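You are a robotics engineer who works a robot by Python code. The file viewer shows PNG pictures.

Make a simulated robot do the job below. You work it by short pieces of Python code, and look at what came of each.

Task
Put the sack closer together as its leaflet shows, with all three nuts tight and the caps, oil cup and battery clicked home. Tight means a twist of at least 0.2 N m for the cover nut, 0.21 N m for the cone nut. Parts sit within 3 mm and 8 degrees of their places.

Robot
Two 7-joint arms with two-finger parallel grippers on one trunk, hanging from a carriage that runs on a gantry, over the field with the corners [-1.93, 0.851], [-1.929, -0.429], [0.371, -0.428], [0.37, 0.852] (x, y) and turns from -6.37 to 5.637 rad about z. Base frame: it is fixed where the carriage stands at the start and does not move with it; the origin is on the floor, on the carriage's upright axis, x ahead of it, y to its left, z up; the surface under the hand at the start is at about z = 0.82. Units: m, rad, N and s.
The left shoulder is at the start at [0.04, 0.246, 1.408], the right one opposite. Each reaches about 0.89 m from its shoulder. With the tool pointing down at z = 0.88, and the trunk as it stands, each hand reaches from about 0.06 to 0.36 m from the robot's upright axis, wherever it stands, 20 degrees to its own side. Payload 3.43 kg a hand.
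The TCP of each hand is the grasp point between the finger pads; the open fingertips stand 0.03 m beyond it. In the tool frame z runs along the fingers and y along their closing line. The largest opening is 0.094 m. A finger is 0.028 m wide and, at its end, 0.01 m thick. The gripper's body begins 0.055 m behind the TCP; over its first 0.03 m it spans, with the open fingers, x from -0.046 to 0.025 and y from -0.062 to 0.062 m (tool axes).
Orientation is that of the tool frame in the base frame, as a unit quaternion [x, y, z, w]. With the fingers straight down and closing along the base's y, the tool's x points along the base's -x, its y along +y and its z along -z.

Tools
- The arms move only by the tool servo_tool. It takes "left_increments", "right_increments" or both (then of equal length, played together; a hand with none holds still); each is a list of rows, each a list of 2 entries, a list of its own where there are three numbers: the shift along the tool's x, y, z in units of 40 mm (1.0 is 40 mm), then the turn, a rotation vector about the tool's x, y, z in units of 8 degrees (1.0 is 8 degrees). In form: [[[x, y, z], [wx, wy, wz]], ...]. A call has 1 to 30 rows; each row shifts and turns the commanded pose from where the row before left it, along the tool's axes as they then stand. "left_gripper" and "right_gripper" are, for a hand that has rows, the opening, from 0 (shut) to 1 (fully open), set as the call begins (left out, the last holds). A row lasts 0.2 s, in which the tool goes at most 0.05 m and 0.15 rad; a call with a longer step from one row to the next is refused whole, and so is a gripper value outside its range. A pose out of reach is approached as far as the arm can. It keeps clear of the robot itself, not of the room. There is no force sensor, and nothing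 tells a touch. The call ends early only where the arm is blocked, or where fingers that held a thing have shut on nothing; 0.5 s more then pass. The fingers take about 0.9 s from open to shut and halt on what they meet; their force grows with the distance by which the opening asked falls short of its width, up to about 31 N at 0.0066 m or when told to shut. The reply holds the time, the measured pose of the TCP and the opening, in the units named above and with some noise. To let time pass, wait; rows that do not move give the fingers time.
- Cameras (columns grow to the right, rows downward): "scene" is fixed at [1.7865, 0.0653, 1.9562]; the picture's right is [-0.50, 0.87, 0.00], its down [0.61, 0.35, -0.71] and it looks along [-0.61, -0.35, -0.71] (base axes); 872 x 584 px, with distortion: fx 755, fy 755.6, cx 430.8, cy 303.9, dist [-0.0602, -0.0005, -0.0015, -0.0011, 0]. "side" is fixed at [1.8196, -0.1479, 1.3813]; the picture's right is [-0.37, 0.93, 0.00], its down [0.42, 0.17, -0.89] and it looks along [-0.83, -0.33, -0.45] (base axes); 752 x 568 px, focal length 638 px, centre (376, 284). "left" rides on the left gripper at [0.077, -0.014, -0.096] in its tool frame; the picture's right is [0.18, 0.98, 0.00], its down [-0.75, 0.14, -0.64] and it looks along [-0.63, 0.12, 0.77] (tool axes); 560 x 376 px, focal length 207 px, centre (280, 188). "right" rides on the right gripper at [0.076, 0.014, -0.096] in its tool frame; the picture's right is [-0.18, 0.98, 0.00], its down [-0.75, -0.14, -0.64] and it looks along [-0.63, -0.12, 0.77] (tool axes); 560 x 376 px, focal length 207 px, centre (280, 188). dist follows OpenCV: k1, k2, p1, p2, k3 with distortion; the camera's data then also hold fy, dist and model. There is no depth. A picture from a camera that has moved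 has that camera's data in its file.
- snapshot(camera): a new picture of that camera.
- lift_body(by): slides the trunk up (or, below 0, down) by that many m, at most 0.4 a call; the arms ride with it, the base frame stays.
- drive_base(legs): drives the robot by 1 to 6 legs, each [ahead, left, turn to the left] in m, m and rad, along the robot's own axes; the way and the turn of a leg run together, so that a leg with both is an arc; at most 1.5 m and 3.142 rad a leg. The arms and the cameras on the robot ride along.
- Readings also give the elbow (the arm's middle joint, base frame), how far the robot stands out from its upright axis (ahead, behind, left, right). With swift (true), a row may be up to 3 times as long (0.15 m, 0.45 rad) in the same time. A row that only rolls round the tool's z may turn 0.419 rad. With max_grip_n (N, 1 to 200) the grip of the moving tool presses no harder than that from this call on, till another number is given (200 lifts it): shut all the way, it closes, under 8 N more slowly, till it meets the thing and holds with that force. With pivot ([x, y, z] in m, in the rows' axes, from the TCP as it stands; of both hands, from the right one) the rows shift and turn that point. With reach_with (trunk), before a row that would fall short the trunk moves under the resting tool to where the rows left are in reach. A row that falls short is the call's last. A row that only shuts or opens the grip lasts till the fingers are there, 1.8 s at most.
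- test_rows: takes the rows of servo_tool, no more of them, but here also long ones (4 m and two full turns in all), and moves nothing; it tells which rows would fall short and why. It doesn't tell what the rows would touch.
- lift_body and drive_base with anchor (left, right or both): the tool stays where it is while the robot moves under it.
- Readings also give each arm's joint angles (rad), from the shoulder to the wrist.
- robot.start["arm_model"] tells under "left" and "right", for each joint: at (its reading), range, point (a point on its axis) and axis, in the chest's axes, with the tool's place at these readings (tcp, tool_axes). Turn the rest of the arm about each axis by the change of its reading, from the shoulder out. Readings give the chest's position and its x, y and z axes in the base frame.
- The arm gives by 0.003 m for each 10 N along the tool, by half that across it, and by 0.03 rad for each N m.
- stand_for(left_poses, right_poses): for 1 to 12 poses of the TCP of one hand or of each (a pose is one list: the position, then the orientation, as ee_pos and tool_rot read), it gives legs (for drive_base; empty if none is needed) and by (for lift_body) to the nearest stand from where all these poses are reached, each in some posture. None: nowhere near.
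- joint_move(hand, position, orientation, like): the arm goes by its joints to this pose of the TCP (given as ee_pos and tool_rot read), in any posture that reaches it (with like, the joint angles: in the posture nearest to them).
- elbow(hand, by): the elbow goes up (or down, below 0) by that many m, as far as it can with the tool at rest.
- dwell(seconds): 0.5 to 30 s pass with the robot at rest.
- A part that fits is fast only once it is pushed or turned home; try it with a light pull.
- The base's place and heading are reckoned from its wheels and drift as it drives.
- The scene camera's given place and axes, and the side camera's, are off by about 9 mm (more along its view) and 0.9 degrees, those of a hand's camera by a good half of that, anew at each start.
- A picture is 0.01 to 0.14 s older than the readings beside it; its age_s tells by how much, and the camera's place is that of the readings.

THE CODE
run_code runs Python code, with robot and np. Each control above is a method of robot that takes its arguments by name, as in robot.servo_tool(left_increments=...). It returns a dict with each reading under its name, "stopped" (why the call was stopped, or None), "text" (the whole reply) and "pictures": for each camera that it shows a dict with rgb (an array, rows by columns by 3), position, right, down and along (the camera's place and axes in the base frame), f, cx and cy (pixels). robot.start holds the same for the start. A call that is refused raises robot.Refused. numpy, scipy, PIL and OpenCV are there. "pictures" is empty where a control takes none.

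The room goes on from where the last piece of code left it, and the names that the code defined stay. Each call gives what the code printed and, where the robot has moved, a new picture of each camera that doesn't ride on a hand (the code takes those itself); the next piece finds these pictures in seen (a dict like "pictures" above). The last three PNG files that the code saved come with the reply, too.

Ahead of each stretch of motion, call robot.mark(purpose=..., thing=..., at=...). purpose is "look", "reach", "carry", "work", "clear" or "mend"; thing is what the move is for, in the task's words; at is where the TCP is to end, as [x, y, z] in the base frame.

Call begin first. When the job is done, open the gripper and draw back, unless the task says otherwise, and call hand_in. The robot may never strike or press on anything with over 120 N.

Request:
begin()

```text
The code runs in /workdir/runs/start0.
clock: 0.0
left_ee_pos: [0.3896, -0.0457, 1.0176]
left_tool_rot: [0.0, 1.0, 0.0, 0.0]
left_grip_width: 0.0942
left_joint angles: [0.215, -0.134, -0.726, 1.745, 0.106, -1.995, 0.639]
left_elbow: [0.1359, 0.1808, 1.0883]
right_ee_pos: [0.33, -0.3765, 1.0809]
right_tool_rot: [0.0, 1.0, -0.001, 0.0]
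right_grip_width: 0.0941
right_joint angles: [1.271, 1.389, -1.456, 2.225, -1.459, -0.152, 2.396]
right_elbow: [0.1304, -0.5738, 1.3851]
trunk travel left (down, up): [-0.561, 0.22]
robot x, y, heading: [-0.0011, -0.0047, 0.004]
stands out: [0.443, 0.094, 0.311, 0.645]
chest position: [0.0003, -0.0004, 1.4083]
chest axes: [[1.0, 0.0, 0.0], [0.0, 1.0, 0.0], [0.0, 0.0, 1.0]]
at 0 s; pictures: scene, side
```

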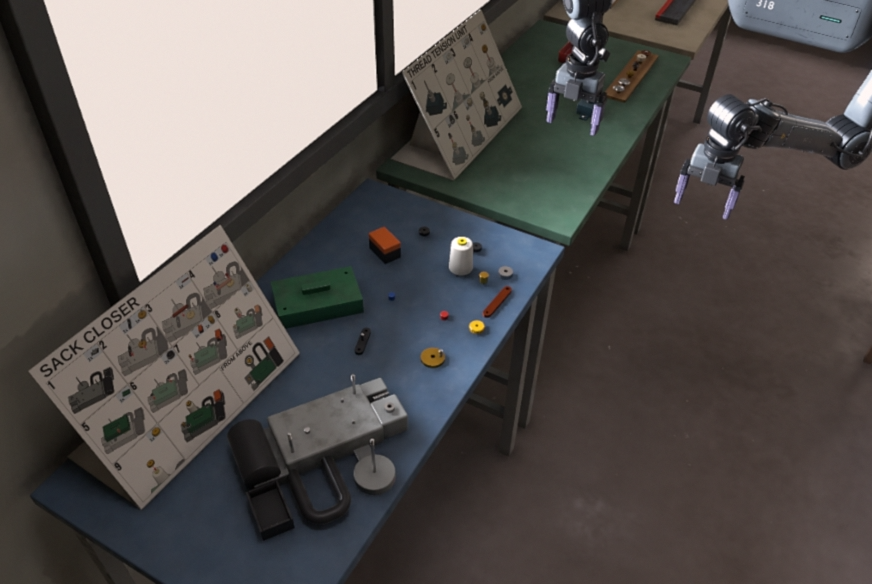

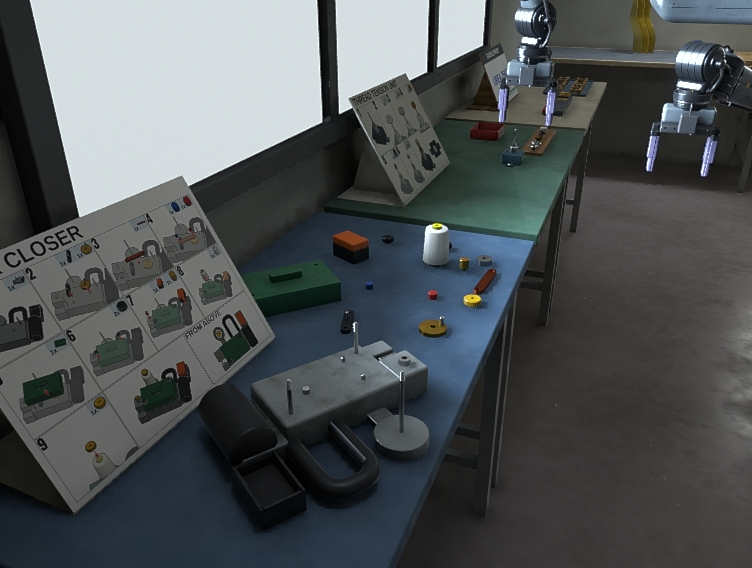

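```python
from PIL import Image
import cv2, os
print(os.getcwd())
print(robot.start.keys())
print(robot.start['text'])
print(robot.start['arm_model'])
P=robot.start['pictures']
for k,v in P.items():
    print(k,{a:b for a,b in v.items() if a!='rgb'}, v['rgb'].shape)
def crop(img,box,s,name):
    im=Image.fromarray(img).crop(box)
    im=im.resize((int(im.width*s),int(im.height*s)),Image.LANCZOS); im.save(name)
crop(P['scene']['rgb'],(20,215,310,515),4,'a.png')
crop(P['side']['rgb'],(0,170,290,520),3.5,'b.png')
crop(P['scene']['rgb'],(220,200,560,550),3.5,'c.png')
```

```text
/workdir/runs/start0
dict_keys(['stopped', 'text', 'clock', 'left_ee_pos', 'left_tool_rot', 'left_grip_width', 'left_joint angles', 'left_elbow', 'right_ee_pos', 'right_tool_rot', 'right_grip_width', 'right_joint angles', 'right_elbow', 'trunk travel left (down, up)', 'robot x, y, heading', 'stands out', 'chest position', 'chest axes', 'pictures', 'arm_model'])
clock: 0.0
left_ee_pos: [0.3896, -0.0457, 1.0176]
left_tool_rot: [0.0, 1.0, 0.0, 0.0]
left_grip_width: 0.0942
left_joint angles: [0.215, -0.134, -0.726, 1.745, 0.106, -1.995, 0.639]
left_elbow: [0.1359, 0.1808, 1.0883]
right_ee_pos: [0.33, -0.3765, 1.0809]
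right_tool_rot: [0.0, 1.0, -0.001, 0.0]
right_grip_width: 0.0941
right_joint angles: [1.271, 1.389, -1.456, 2.225, -1.459, -0.152, 2.396]
right_elbow: [0.1304, -0.5738, 1.3851]
trunk travel left (down, up): [-0.561, 0.22]
robot x, y, heading: [-0.0011, -0.0047, 0.004]
stands out: [0.443, 0.094, 0.311, 0.645]
chest position: [0.0003, -0.0004, 1.4083]
chest axes: [[1.0, 0.0, 0.0], [0.0, 1.0, 0.0], [0.0, 0.0, 1.0]]
{'left': {'at': [0.21398, -0.13369, -0.72606, 1.74463, 0.10612, -1.99474, 0.63844], 'range': [[-1.15192, 2.96706], [-0.40143, 2.56563], [-2.56563, 2.56563], [0.03491, 2.51327], [-1.46608, 1.46608], [-2.00713, 2.00713], [-3.00197, 3.00197]], 'point': [[0.04, 0.1732, 0.0], [0.04, 0.2462, 0.0], [0.0614, 0.2326, -0.0984], [0.1336, 0.1804, -0.3204], [0.332, -0.0042, -0.2331], [0.3893, -0.0466, -0.201], [0.3893, -0.0466, -0.256]], 'axis': [[0.0, -1.0, 0.0], [0.9772, 0.0, 0.2123], [-0.2104, 0.1333, 0.9685], [-0.67, -0.7411, -0.0435], [-0.3304, 0.2452, 0.9114], [-0.5958, -0.8031, 0.0], [0.0, 0.0001, 1.0]], 'slides': [False, False, False, False, False, False, False], 'tcp': [0.3893, -0.0466, -0.391], 'tool_axes': [[-1.0, -0.0001, 0.0], [-0.0001, 1.0, -0.0001], [0.0, -0.0001, -1.0]]}, 'right': {'at': [1.27043, 1.38928, -1.4556, 2.22599, -1.45997, -0.15272, 2.39669], 'range': [[-1.15192, 2.96706], [-0.40143, 2.56563], [-2.56563, 2.56563], [0.03491, 2.51327], [-1.46608, 1.46608], [-2.00713, 2.00713], [-3.00197, 3.00197]], 'point': [[0.04, -0.1732, 0.0], [0.04, -0.2462, 0.0], [0.0575, -0.3462, -0.0054], [0.1287, -0.5738, -0.0237], [0.3387, -0.3849, -0.0594], [0.33, -0.3769, -0.1367], [0.33, -0.3769, -0.1917]], 'axis': [[0.0, -1.0, 0.0], [-0.2958, 0.0, -0.9553], [0.1724, -0.9836, -0.0534], [0.1859, -0.0207, 0.9824], [0.7261, -0.6706, -0.1515], [0.6785, 0.7346, -0.0003], [0.0002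, -0.0005, -1.0]], 'slides': [False, False, False, False, False, False, False], 'tcp': [0.33, -0.377, -0.3267], 'tool_axes': [[-1.0, 0.0007, -0.0002], [0.0007, 1.0, -0.0005], [0.0002, -0.0005, -1.0]]}}
scene {'position': array([1.7865, 0.0653, 1.9562]), 'right': array([-0.4967,  0.8679,  0.    ]), 'down': array([ 0.6148,  0.3518, -0.7059]), 'along': array([-0.6126, -0.3506, -0.7083]), 'f': 755.0, 'cx': 430.8, 'cy': 303.9, 'fy': 755.6, 'dist': array([-0.0602, -0.0005, -0.0015, -0.0011,  0.    ]), 'model': 'radial', 'age_s': 0.09} (584, 872, 3)
right {'position': array([ 0.2532, -0.3618,  1.1788]), 'right': array([ 1.836e-01,  9.830e-01, -5.000e-04]), 'down': array([ 0.7536, -0.1405,  0.6421]), 'along': array([ 0.6312, -0.1182, -0.7666]), 'f': 207.2, 'cx': 280.0, 'cy': 188.0, 'age_s': 0.043} (376, 560, 3)
left {'position': array([ 0.3133, -0.0606,  1.1134]), 'right': array([-1.854e-01,  9.827e-01,  2.000e-04]), 'down': array([0.7522, 0.1418, 0.6435]), 'along': array([ 0.6324,  0.1195, -0.7654]), 'f': 207.2, 'cx': 280.0, 'cy': 188.0, 'age_s': 0.047} (376, 560, 3)
side {'position': array([ 1.8196, -0.1479,  1.3813]), 'right': array([-0.3722,  0.9281,  0.    ]), 'down': array([ 0.4153,  0.1665, -0.8943]), 'along': array([-0.8301, -0.3329, -0.4474]), 'f': 638.3, 'cx': 376.0, 'cy': 284.0, 'age_s': 0.108} (568, 752, 3)
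at 0 s; pictures: a.png, b.png, c.png
```

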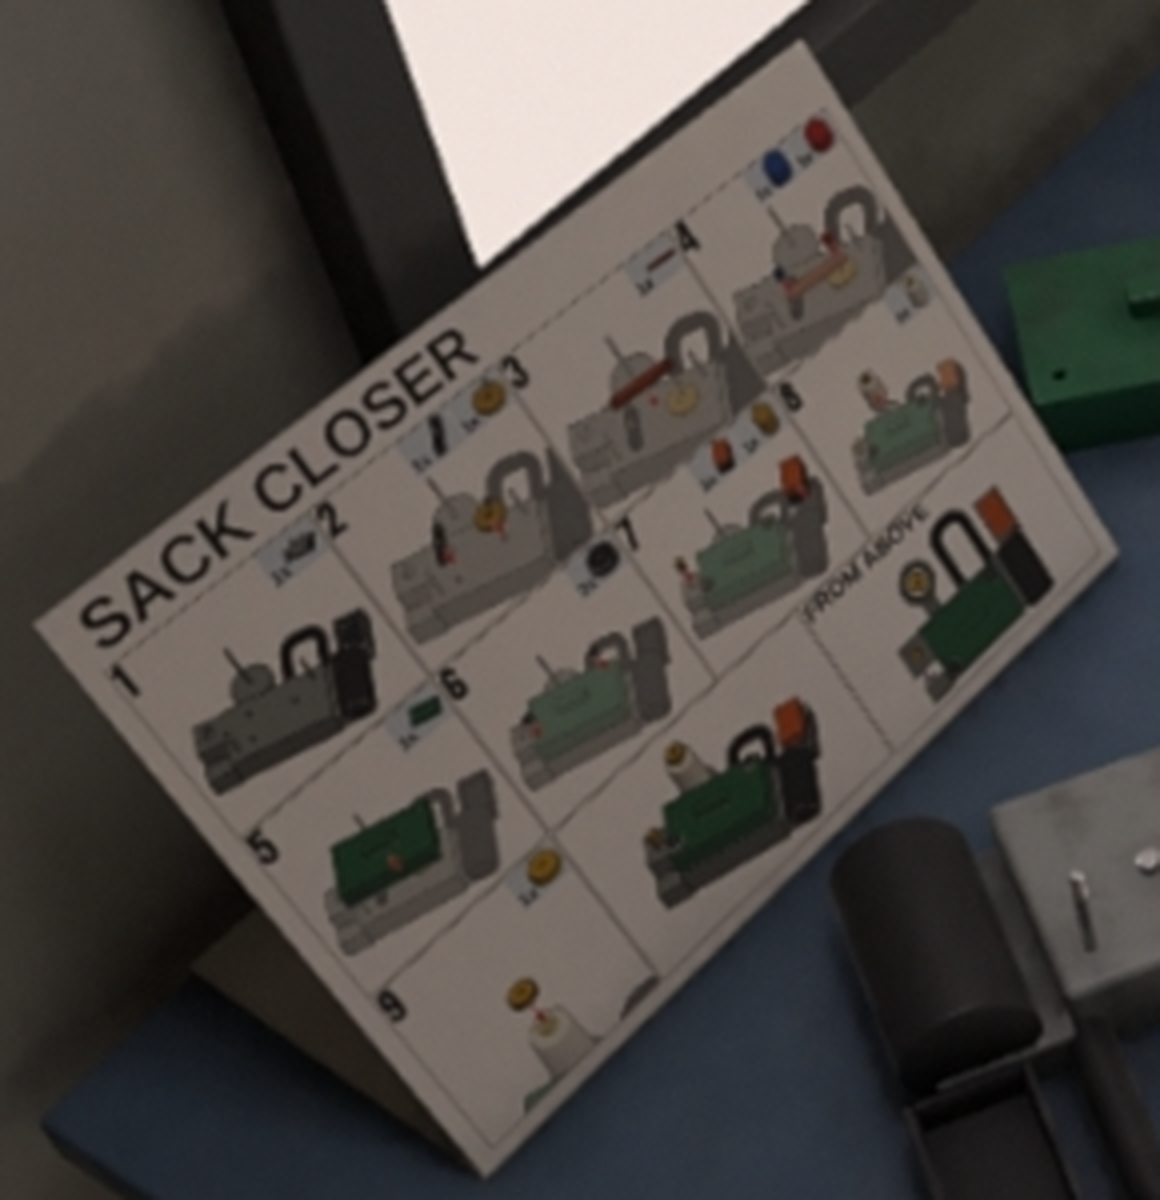

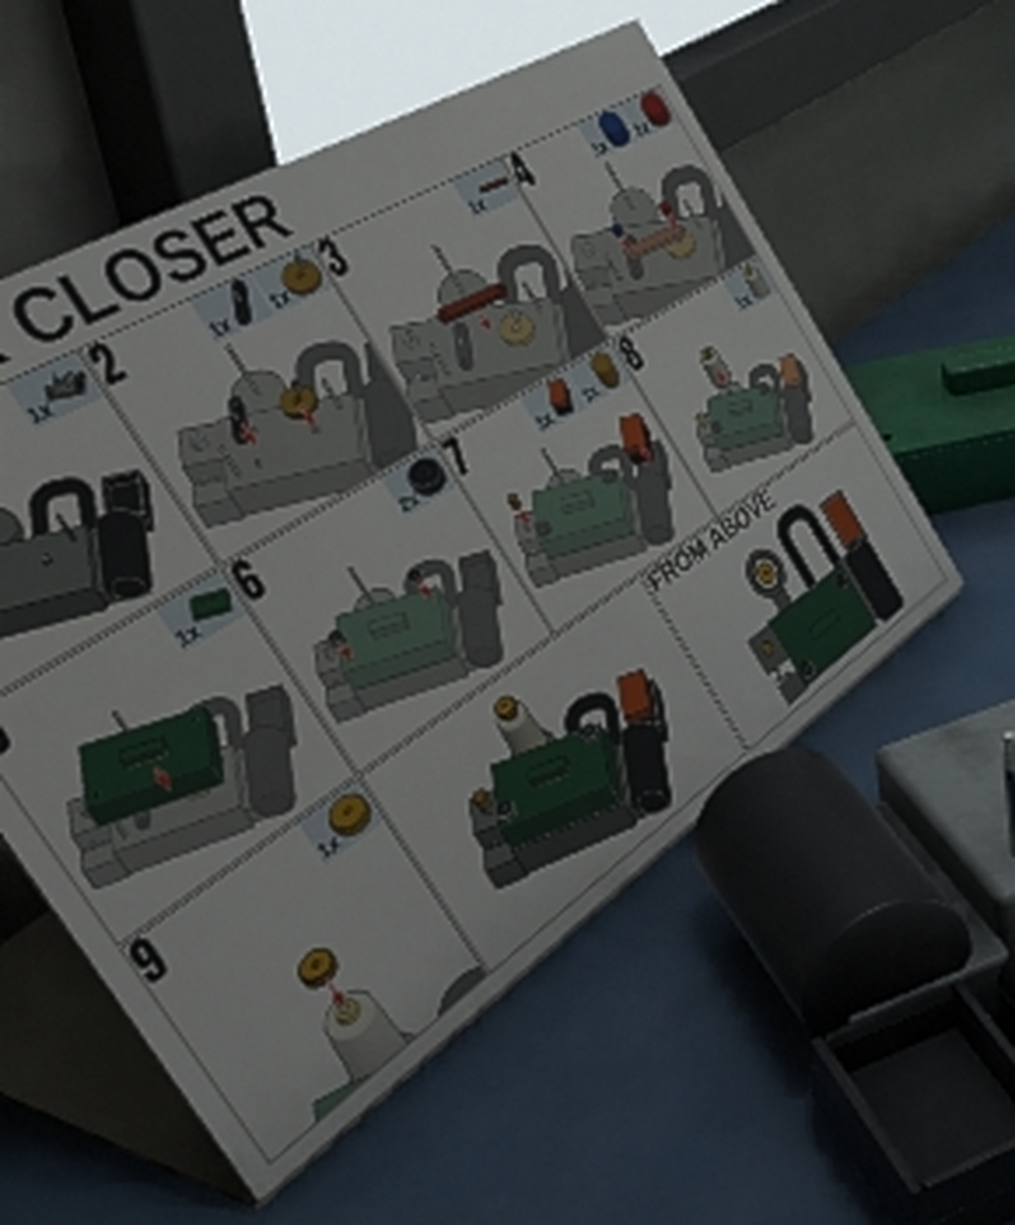

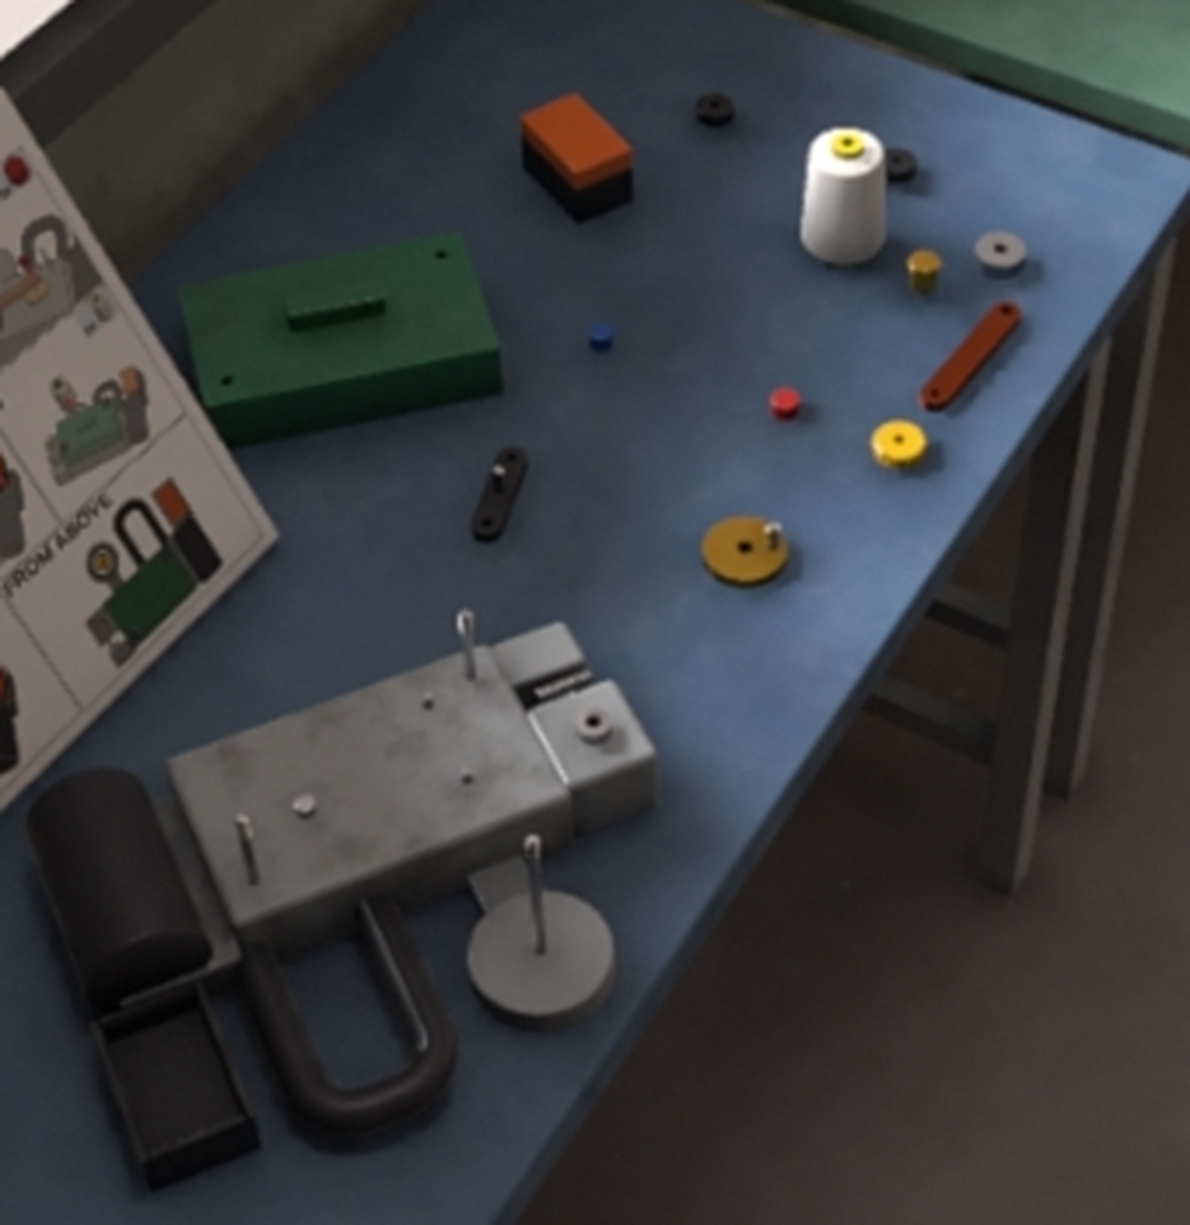

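```python
import time
from scipy.spatial.transform import Rotation as Rot
def snap(cam,n=1):
    ims=[]
    for i in range(n):
        r=robot.snapshot(camera=cam); p=r['pictures'][cam]; ims.append(p['rgb'].astype(np.float32))
    p=dict(p); p['f32']=np.mean(ims,0); p['rgb']=np.clip(p['f32']+.5,0,255).astype(np.uint8); p['r']={k:v for k,v in r.items() if k!='pictures'}
    return p
t=time.time()
S0=snap('scene',12); D0=snap('side',12); print(time.time()-t, S0['r'])
def Kd(p):
    K=np.array([[p['f'],0,p['cx']],[0,p.get('fy',p['f']),p['cy']],[0,0,1.]]); d=np.array(p.get('dist',np.zeros(5)),float); return K,d
def Rc(p): return np.array([p['right'],p['down'],p['along']]).T
def ray(p,uv):
    K,d=Kd(p); x=cv2.undistortPoints(np.array([[uv]],float),K,d)[0,0]
    v=Rc(p)@np.array([x[0],x[1],1]); return np.array(p['position'],float),v/np.linalg.norm(v)
def onz(p,uv,z):
    o,v=ray(p,uv); return o+v*(z-o[2])/v[2]
def proj(p,X):
    K,d=Kd(p); X=np.atleast_2d(np.array(X,float)); c=(X-p['position'])@Rc(p)
    return cv2.projectPoints(c,np.zeros(3),np.zeros(3),K,d)[0][:,0]
def tri(obs):
    A=np.zeros((3,3));b=np.zeros(3);rs=[ray(p,uv) for p,uv in obs]
    for o,v in rs:
        M=np.eye(3)-np.outer(v,v);A+=M;b+=M@o
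    X=np.linalg.solve(A,b); return X,[np.linalg.norm(np.cross(X-o,v)) for o,v in rs]
np.set_printoptions(precision=4,suppress=True,linewidth=150)
pts={'blue':((391.5,296),(369,285.5)),'red':((444,314.5),(432.5,293.5)),'ynut':((476.7,325.7),(472,298)),'conetop':((462,240.8),(437.5,225)),'crank':((433,356.5),(432,326)),'stud1':((353,375),(355.5,323)),'stud2':((289.3,434),(288.5,380)),'spindle':((372,440),(402.5,373)),'oilsock':((389.3,406),(404.5,356.5)),'nut1':((424,230),(387.5,237)),'grey':((506,271),(485,258.5)),'lbl':((141,509),(74,514)),'lbr':((299.5,353),(275,337)),'ltr':((220,225),(182,176))}
for k,(a,b) in pts.items(): print(k,*tri([(S0,a),(D0,b)]))
src=np.float32([[28.3,371],[220,224.7],[299.5,353],[141,509]])
W,H=1680,1188
M=cv2.getPerspectiveTransform(src,np.float32([[0,0],[W,0],[W,H],[0,H]]))
im=cv2.warpPerspective(S0['f32'],M,(W,H),flags=cv2.INTER_CUBIC)
Image.fromarray(np.clip(im*1.9,0,255).astype(np.uint8)).save('a.png')
Image.fromarray(P['left']['rgb']).resize((1120,752)).save('b.png');Image.fromarray(P['right']['rgb']).resize((1120,752)).save('c.png')
```

```text
11.733631372451782 {'stopped': None, 'text': 'taken', 'taken': ''}
blue [ 0.8596 -0.5526  0.8599] [np.float64(0.006076442512100323), np.float64(0.006076442512099846)]
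red [ 0.8572 -0.4313  0.8654] [np.float64(0.004830983200806529), np.float64(0.0048309832008067545)]
ynut [ 0.8549 -0.36    0.8688] [np.float64(0.0036766623937240267), np.float64(0.0036766623937242527)]
conetop [ 0.7131 -0.4694  0.9366] [np.float64(0.004994241184093122), np.float64(0.004994241184093306)]
crank [ 0.9632 -0.3977  0.8635] [np.float64(0.003449389813381134), np.float64(0.003449389813381193)]
stud1 [ 1.1307 -0.4594  0.9464] [np.float64(0.005179763119015343), np.float64(0.005179763119015413)]
stud2 [ 1.285  -0.4784  0.9481] [np.float64(0.0056627611181622245), np.float64(0.00566276111816222)]
spindle [ 1.2343 -0.3537  0.9576] [np.float64(0.004505283868880515), np.float64(0.004505283868880512)]
oilsock [ 1.1357 -0.3851  0.9131] [np.float64(0.004314103988073211), np.float64(0.004314103988072909)]
nut1 [ 0.6512 -0.5961  0.869 ] [np.float64(0.005872828157256627), np.float64(0.00587282815725639)]
grey [ 0.6821 -0.3784  0.8684] [np.float64(0.0045041668355899015), np.float64(0.004504166835590097)]
lbl [ 1.4766 -0.6473  0.8531] [np.float64(0.0098735509108628), np.float64(0.009873550910862616)]
lbr [ 1.0781 -0.6244  0.8574] [np.float64(0.007065236245292118), np.float64(0.007065236245292467)]
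ltr [ 1.0546 -0.7823  1.0948] [np.float64(0.007857289000494231), np.float64(0.007857289000494722)]
at 0 s; pictures: a.png, b.png, c.png
```

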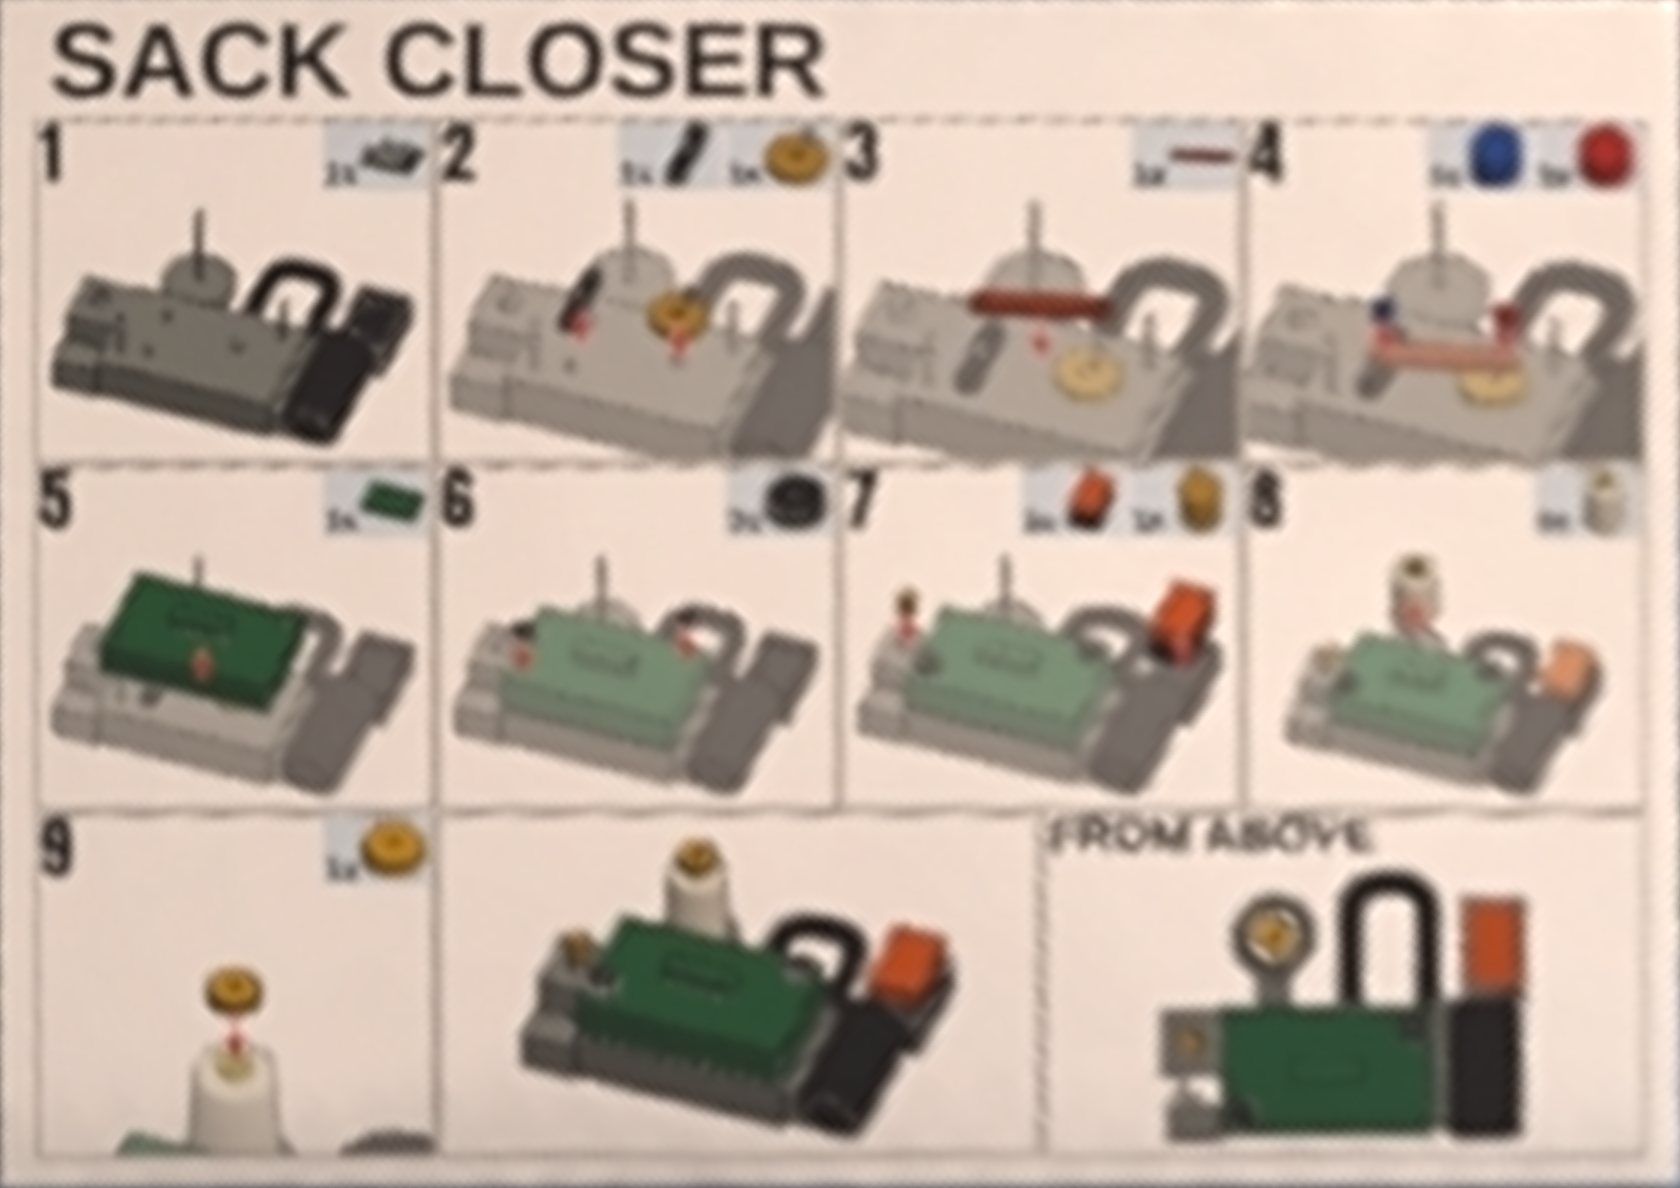

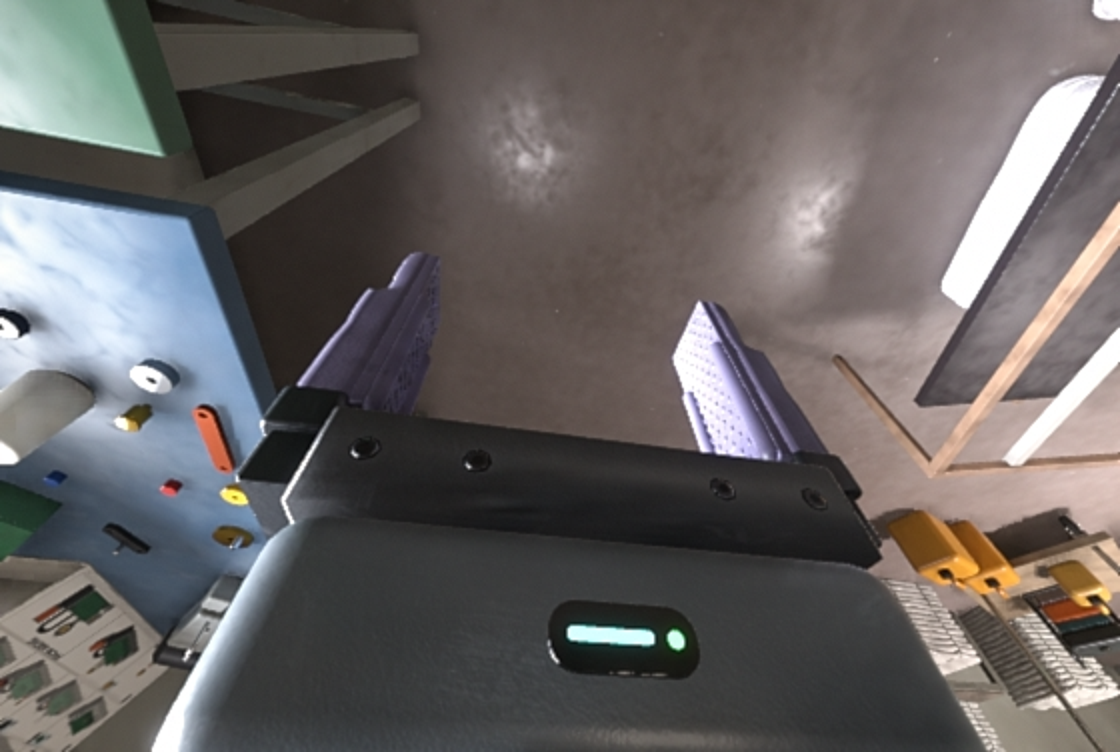

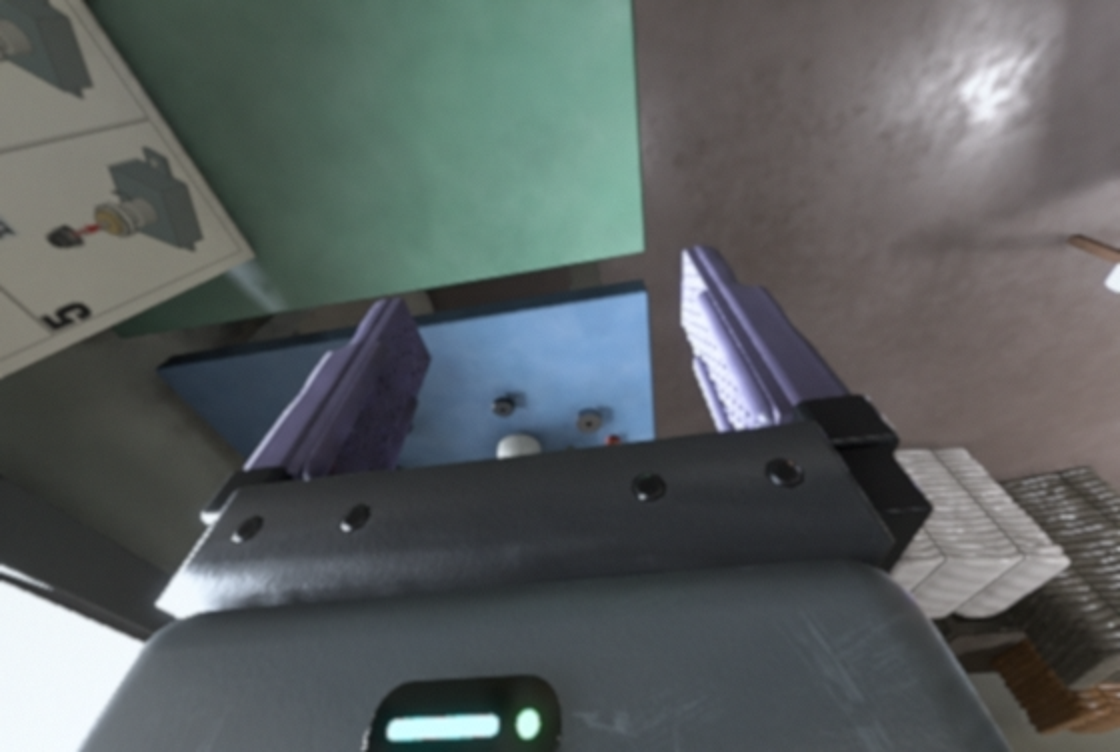

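```python
L0=snap('left',6); R0=snap('right',6)
for nm,p in (('S',S0),('D',D0)):
    print(nm,proj(p,[[0.3896,-0.0457-.05,1.0176-.03],[0.3896,-0.0457+.05,1.0176-.03],[0.33,-0.3765-.05,1.0809-.03],[0.33,-0.3765+.05,1.0809-.03]]))
print('grey',tri([(S0,(506,271)),(L0,(76,189)),(R0,(294.5,210.5))]))
print('grey',tri([(D0,(485,258.5)),(L0,(76,189)),(R0,(294.5,210.5))]))
print('ynut',tri([(S0,(476.7,325.7)),(L0,(117,248))]))
for k,uv,z in [('batt',(269,512),0.83),('stud2',(289.3,434),0.91),('spindle',(372,440),0.92),('oil',(389.3,406),.875),('stud1',(353,375),.91)]:
    X=onz(S0,uv,z);print(k,X)
    for h in('left','right'):
        try:
            r=robot.stand_for(**{h+'_poses':[[X[0],X[1],X[2]+0.04,0,1,0,0]]});print(h,r['text'])
        except Exception as e: print(e)
crop(S0['rgb'],(520,0,872,240),4,'a.png')
crop(D0['rgb'],(460,0,752,200),4,'b.png')
crop(L0['rgb'],(0,80,200,376),4,'c.png')
```

```text
S [[690.1257 195.1589]
 [736.5986 209.7934]
 [561.3051 114.5912]
 [602.8608 126.6185]]
D [[651.4156 173.4426]
 [703.5362 178.7357]
 [503.8517 124.3083]
 [547.8309 127.9872]]
grey (array([ 0.6325, -0.3973,  0.8166]), [np.float64(0.006969487157608363), np.float64(0.005206543905213533), np.float64(0.002272350034619453)])
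grey (array([ 0.6174, -0.387 ,  0.8312]), [np.float64(0.005855440250521538), np.float64(0.009683402729190379), np.float64(0.007339136315341332)])
ynut (array([ 0.8177, -0.3763,  0.8224]), [np.float64(0.00577953502666099), np.float64(0.005779535026661148)])
batt [ 1.3698 -0.4829  0.83  ]
left legs: None
by: None
right legs: None
by: None
stud2 [ 1.2664 -0.5054  0.91  ]
left legs: [[0.3706, -0.4254, 0.0], [0.0, 0.0, -1.571]]
by: -0.2
right legs: [[0.3706, -0.375, 0.0], [0.0, 0.0, 1.047]]
by: -0.2
spindle [ 1.2128 -0.3745  0.92  ]
left legs: [[0.3706, -0.4254, 0.0], [0.0, 0.0, -1.047]]
by: -0.2
right legs: [[0.3706, -0.225, 0.0], [0.0, 0.0, 1.047]]
by: -0.2
oil [ 1.1112 -0.4064  0.875 ]
left legs: [[0.3706, -0.3, 0.0], [0.0, 0.0, -1.047]]
by: -0.2
right legs: [[0.3706, -0.225, 0.0], [0.0, 0.0, 1.047]]
by: -0.1
stud1 [ 1.1068 -0.4842  0.91  ]
left legs: [[0.3706, -0.375, 0.0], [0.0, 0.0, -1.047]]
by: -0.1
right legs: [[0.3706, -0.225, 0.0], [0.0, 0.0, 1.047]]
by: -0.1
at 0 s; pictures: scene, side, a.png, b.png, c.png
```

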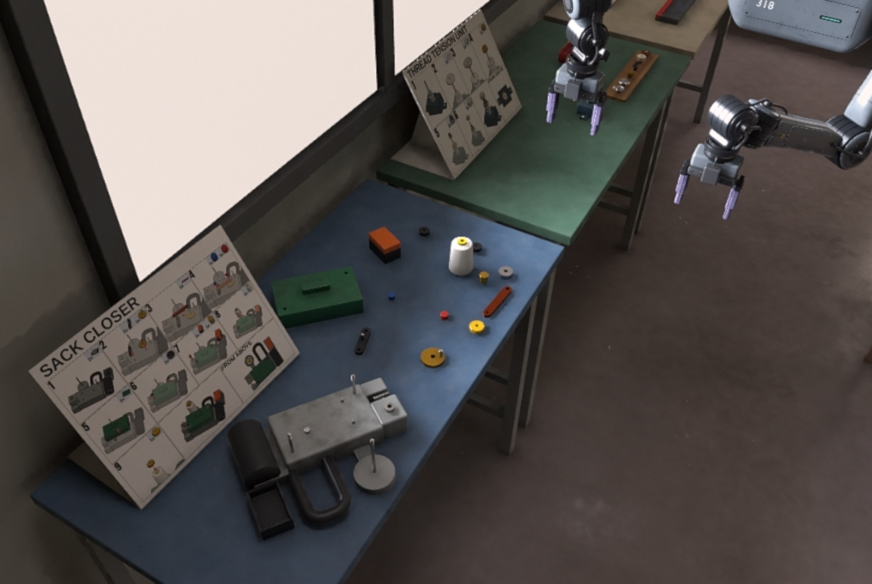

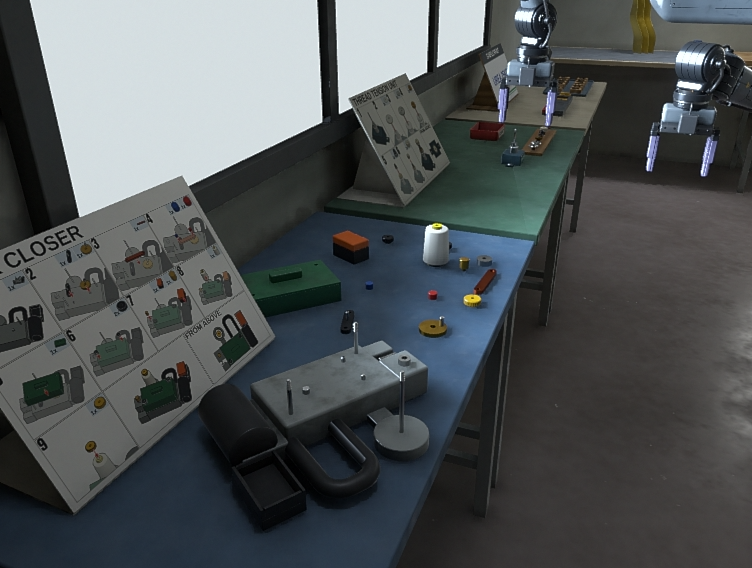

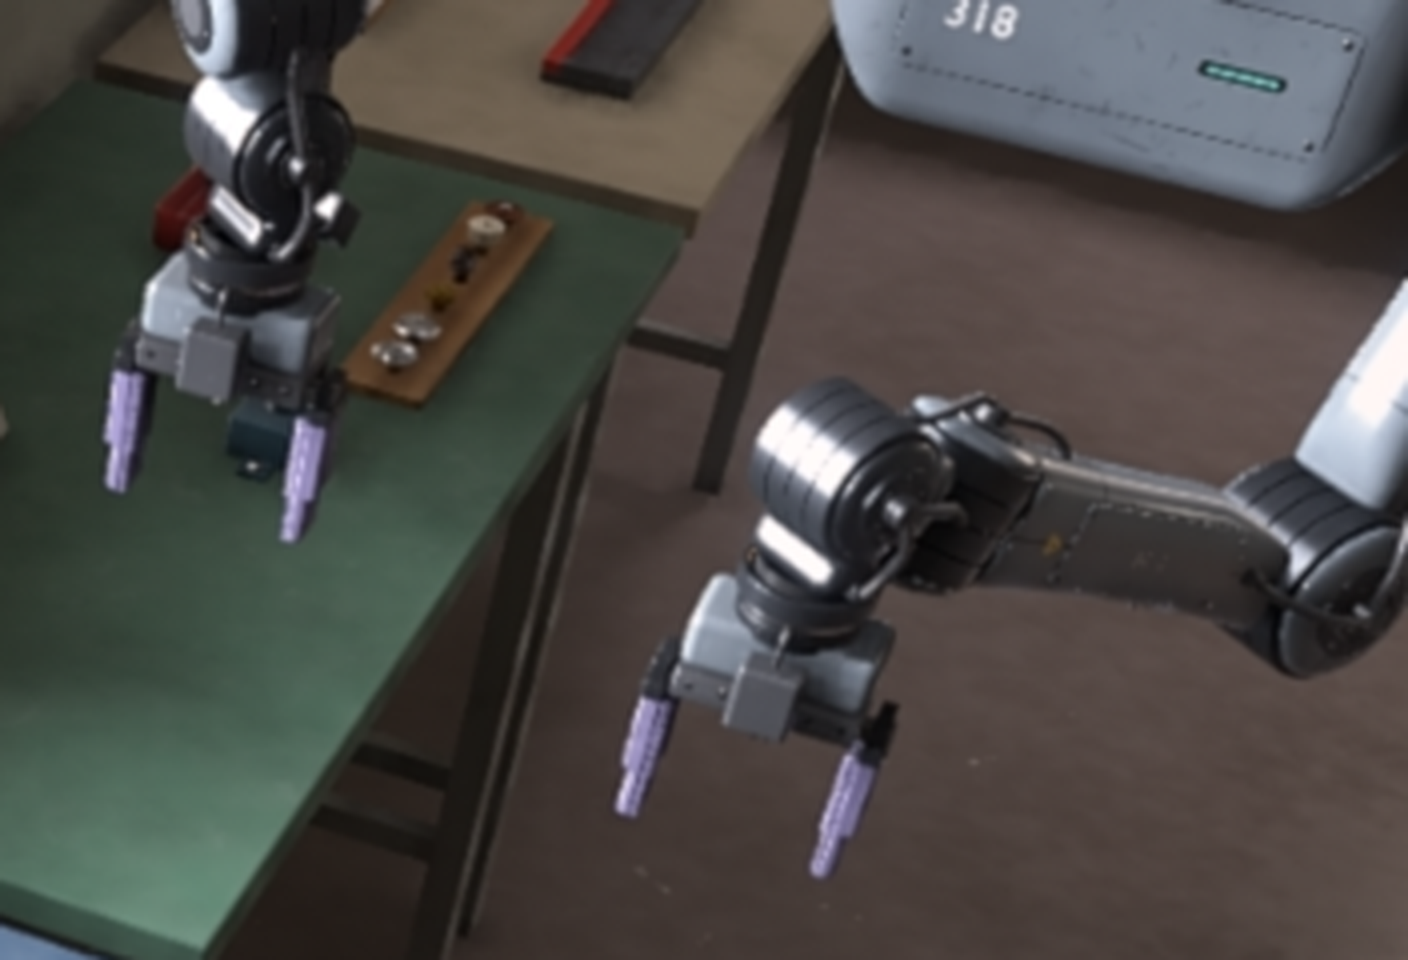

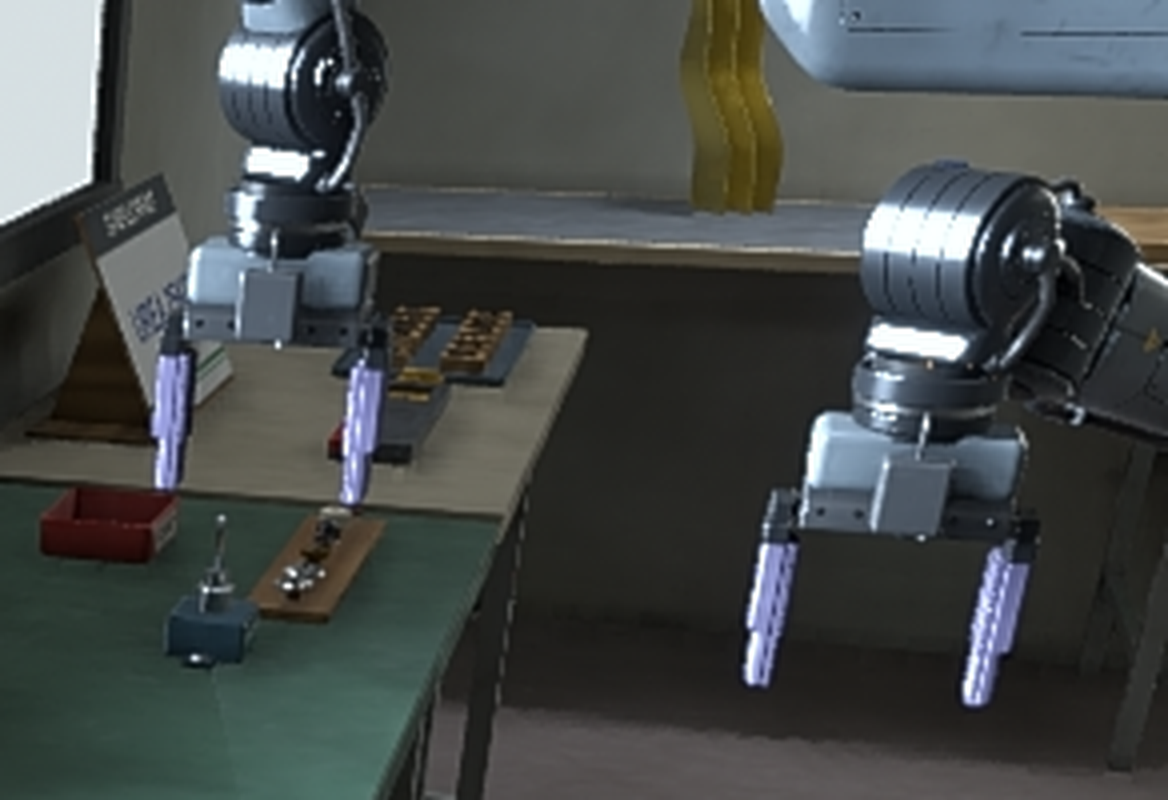

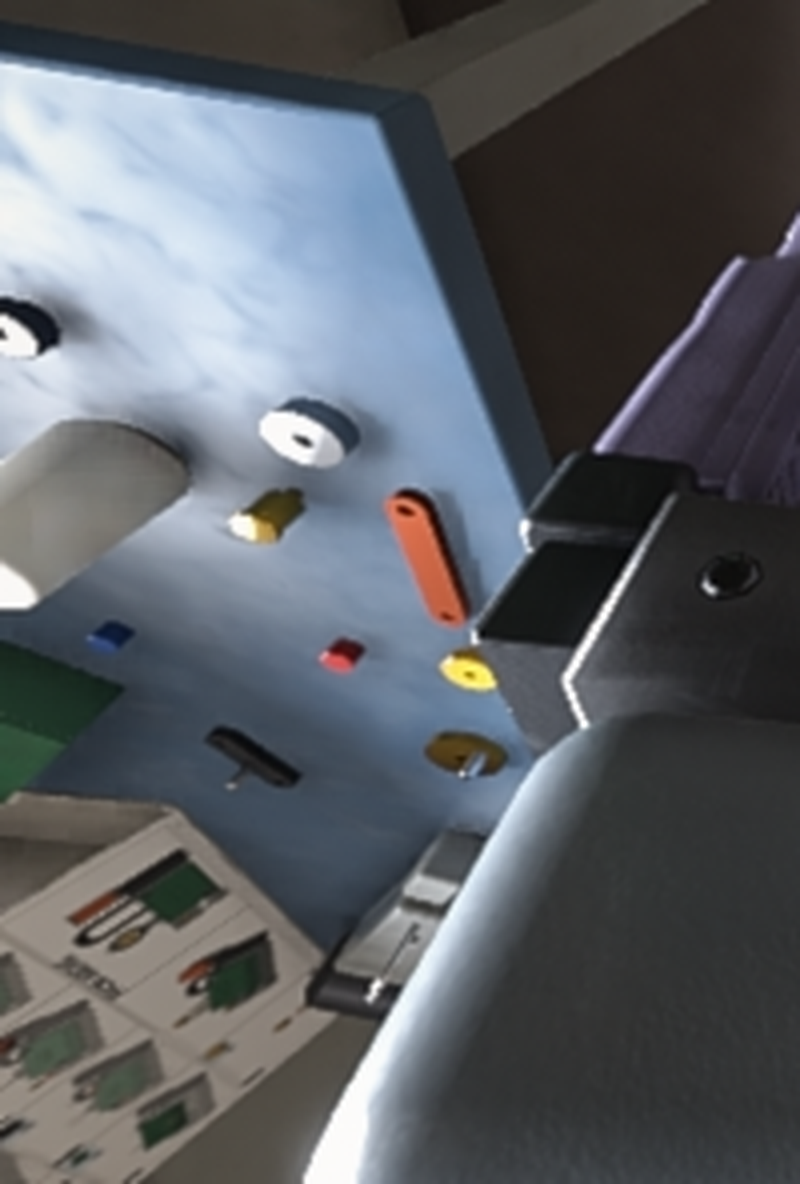

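```python
t=time.time()
ims=[];ps=[]
for i in range(16):
    p=robot.snapshot(camera='right')['pictures']['right']; ims.append(p['rgb'].astype(np.float32)); ps.append(np.r_[p['position'],p['along'],p['right']])
print(time.time()-t); ims=np.array(ims); print(ims.std(0).mean(), ims.mean((1,2,3))); print(np.array(ps)[:4], np.std(ps,0))
def deconv(im,s,k):
    pad=16; a=cv2.copyMakeBorder(im,pad,pad,pad,pad,cv2.BORDER_REFLECT)
    fy=np.fft.fftfreq(a.shape[0])[:,None];fx=np.fft.fftfreq(a.shape[1])[None]
    Hh=np.exp(-2*np.pi**2*s*s*(fx**2+fy**2)); G=Hh*(1+k)/(Hh**2+k)
    return np.real(np.fft.ifft2(np.fft.fft2(a,axes=(0,1))*G[...,None],axes=(0,1)))[pad:-pad,pad:-pad].astype(np.float32)
u8=lambda a:np.clip(a+.5,0,255).astype(np.uint8)
m=ims.mean(0)
out=np.vstack([m[60:260,0:340],deconv(m,0.9,0.003)[60:260,0:340]])
crop(u8(out),(0,0,340,400),3.5,'a.png')
# side leaflet
src=np.float32([[182,176],[275,337],[74,514],[27,274.5]]); dst=np.float32([[1680,0],[1680,1188],[0,1188],[445,152]])
M2=cv2.getPerspectiveTransform(src,dst)
im=cv2.warpPerspective(D0['f32'],M2,(W,H),flags=cv2.INTER_CUBIC)
Image.fromarray(u8(im*2.8)).save('b.png')
```

```text
3.7084720134735107
5.15862 [108.5395  91.596  100.7266  89.0697  96.5724  95.3615  93.6923  95.0884  96.3671  98.9623 101.0399  96.2759 101.818   96.9931  90.5577  88.2304]
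[[ 0.2532 -0.3618  1.1788  0.6312 -0.1182 -0.7666  0.1836  0.983  -0.0005]
 [ 0.2532 -0.3618  1.1788  0.6312 -0.1182 -0.7666  0.1836  0.983  -0.0005]
 [ 0.2532 -0.3618  1.1788  0.6312 -0.1182 -0.7666  0.1836  0.983  -0.0005]
 [ 0.2532 -0.3618  1.1788  0.6312 -0.1182 -0.7666  0.1836  0.983  -0.0005]] [0. 0. 0. 0. 0. 0. 0. 0. 0.]
at 0 s; pictures: a.png, b.png
```

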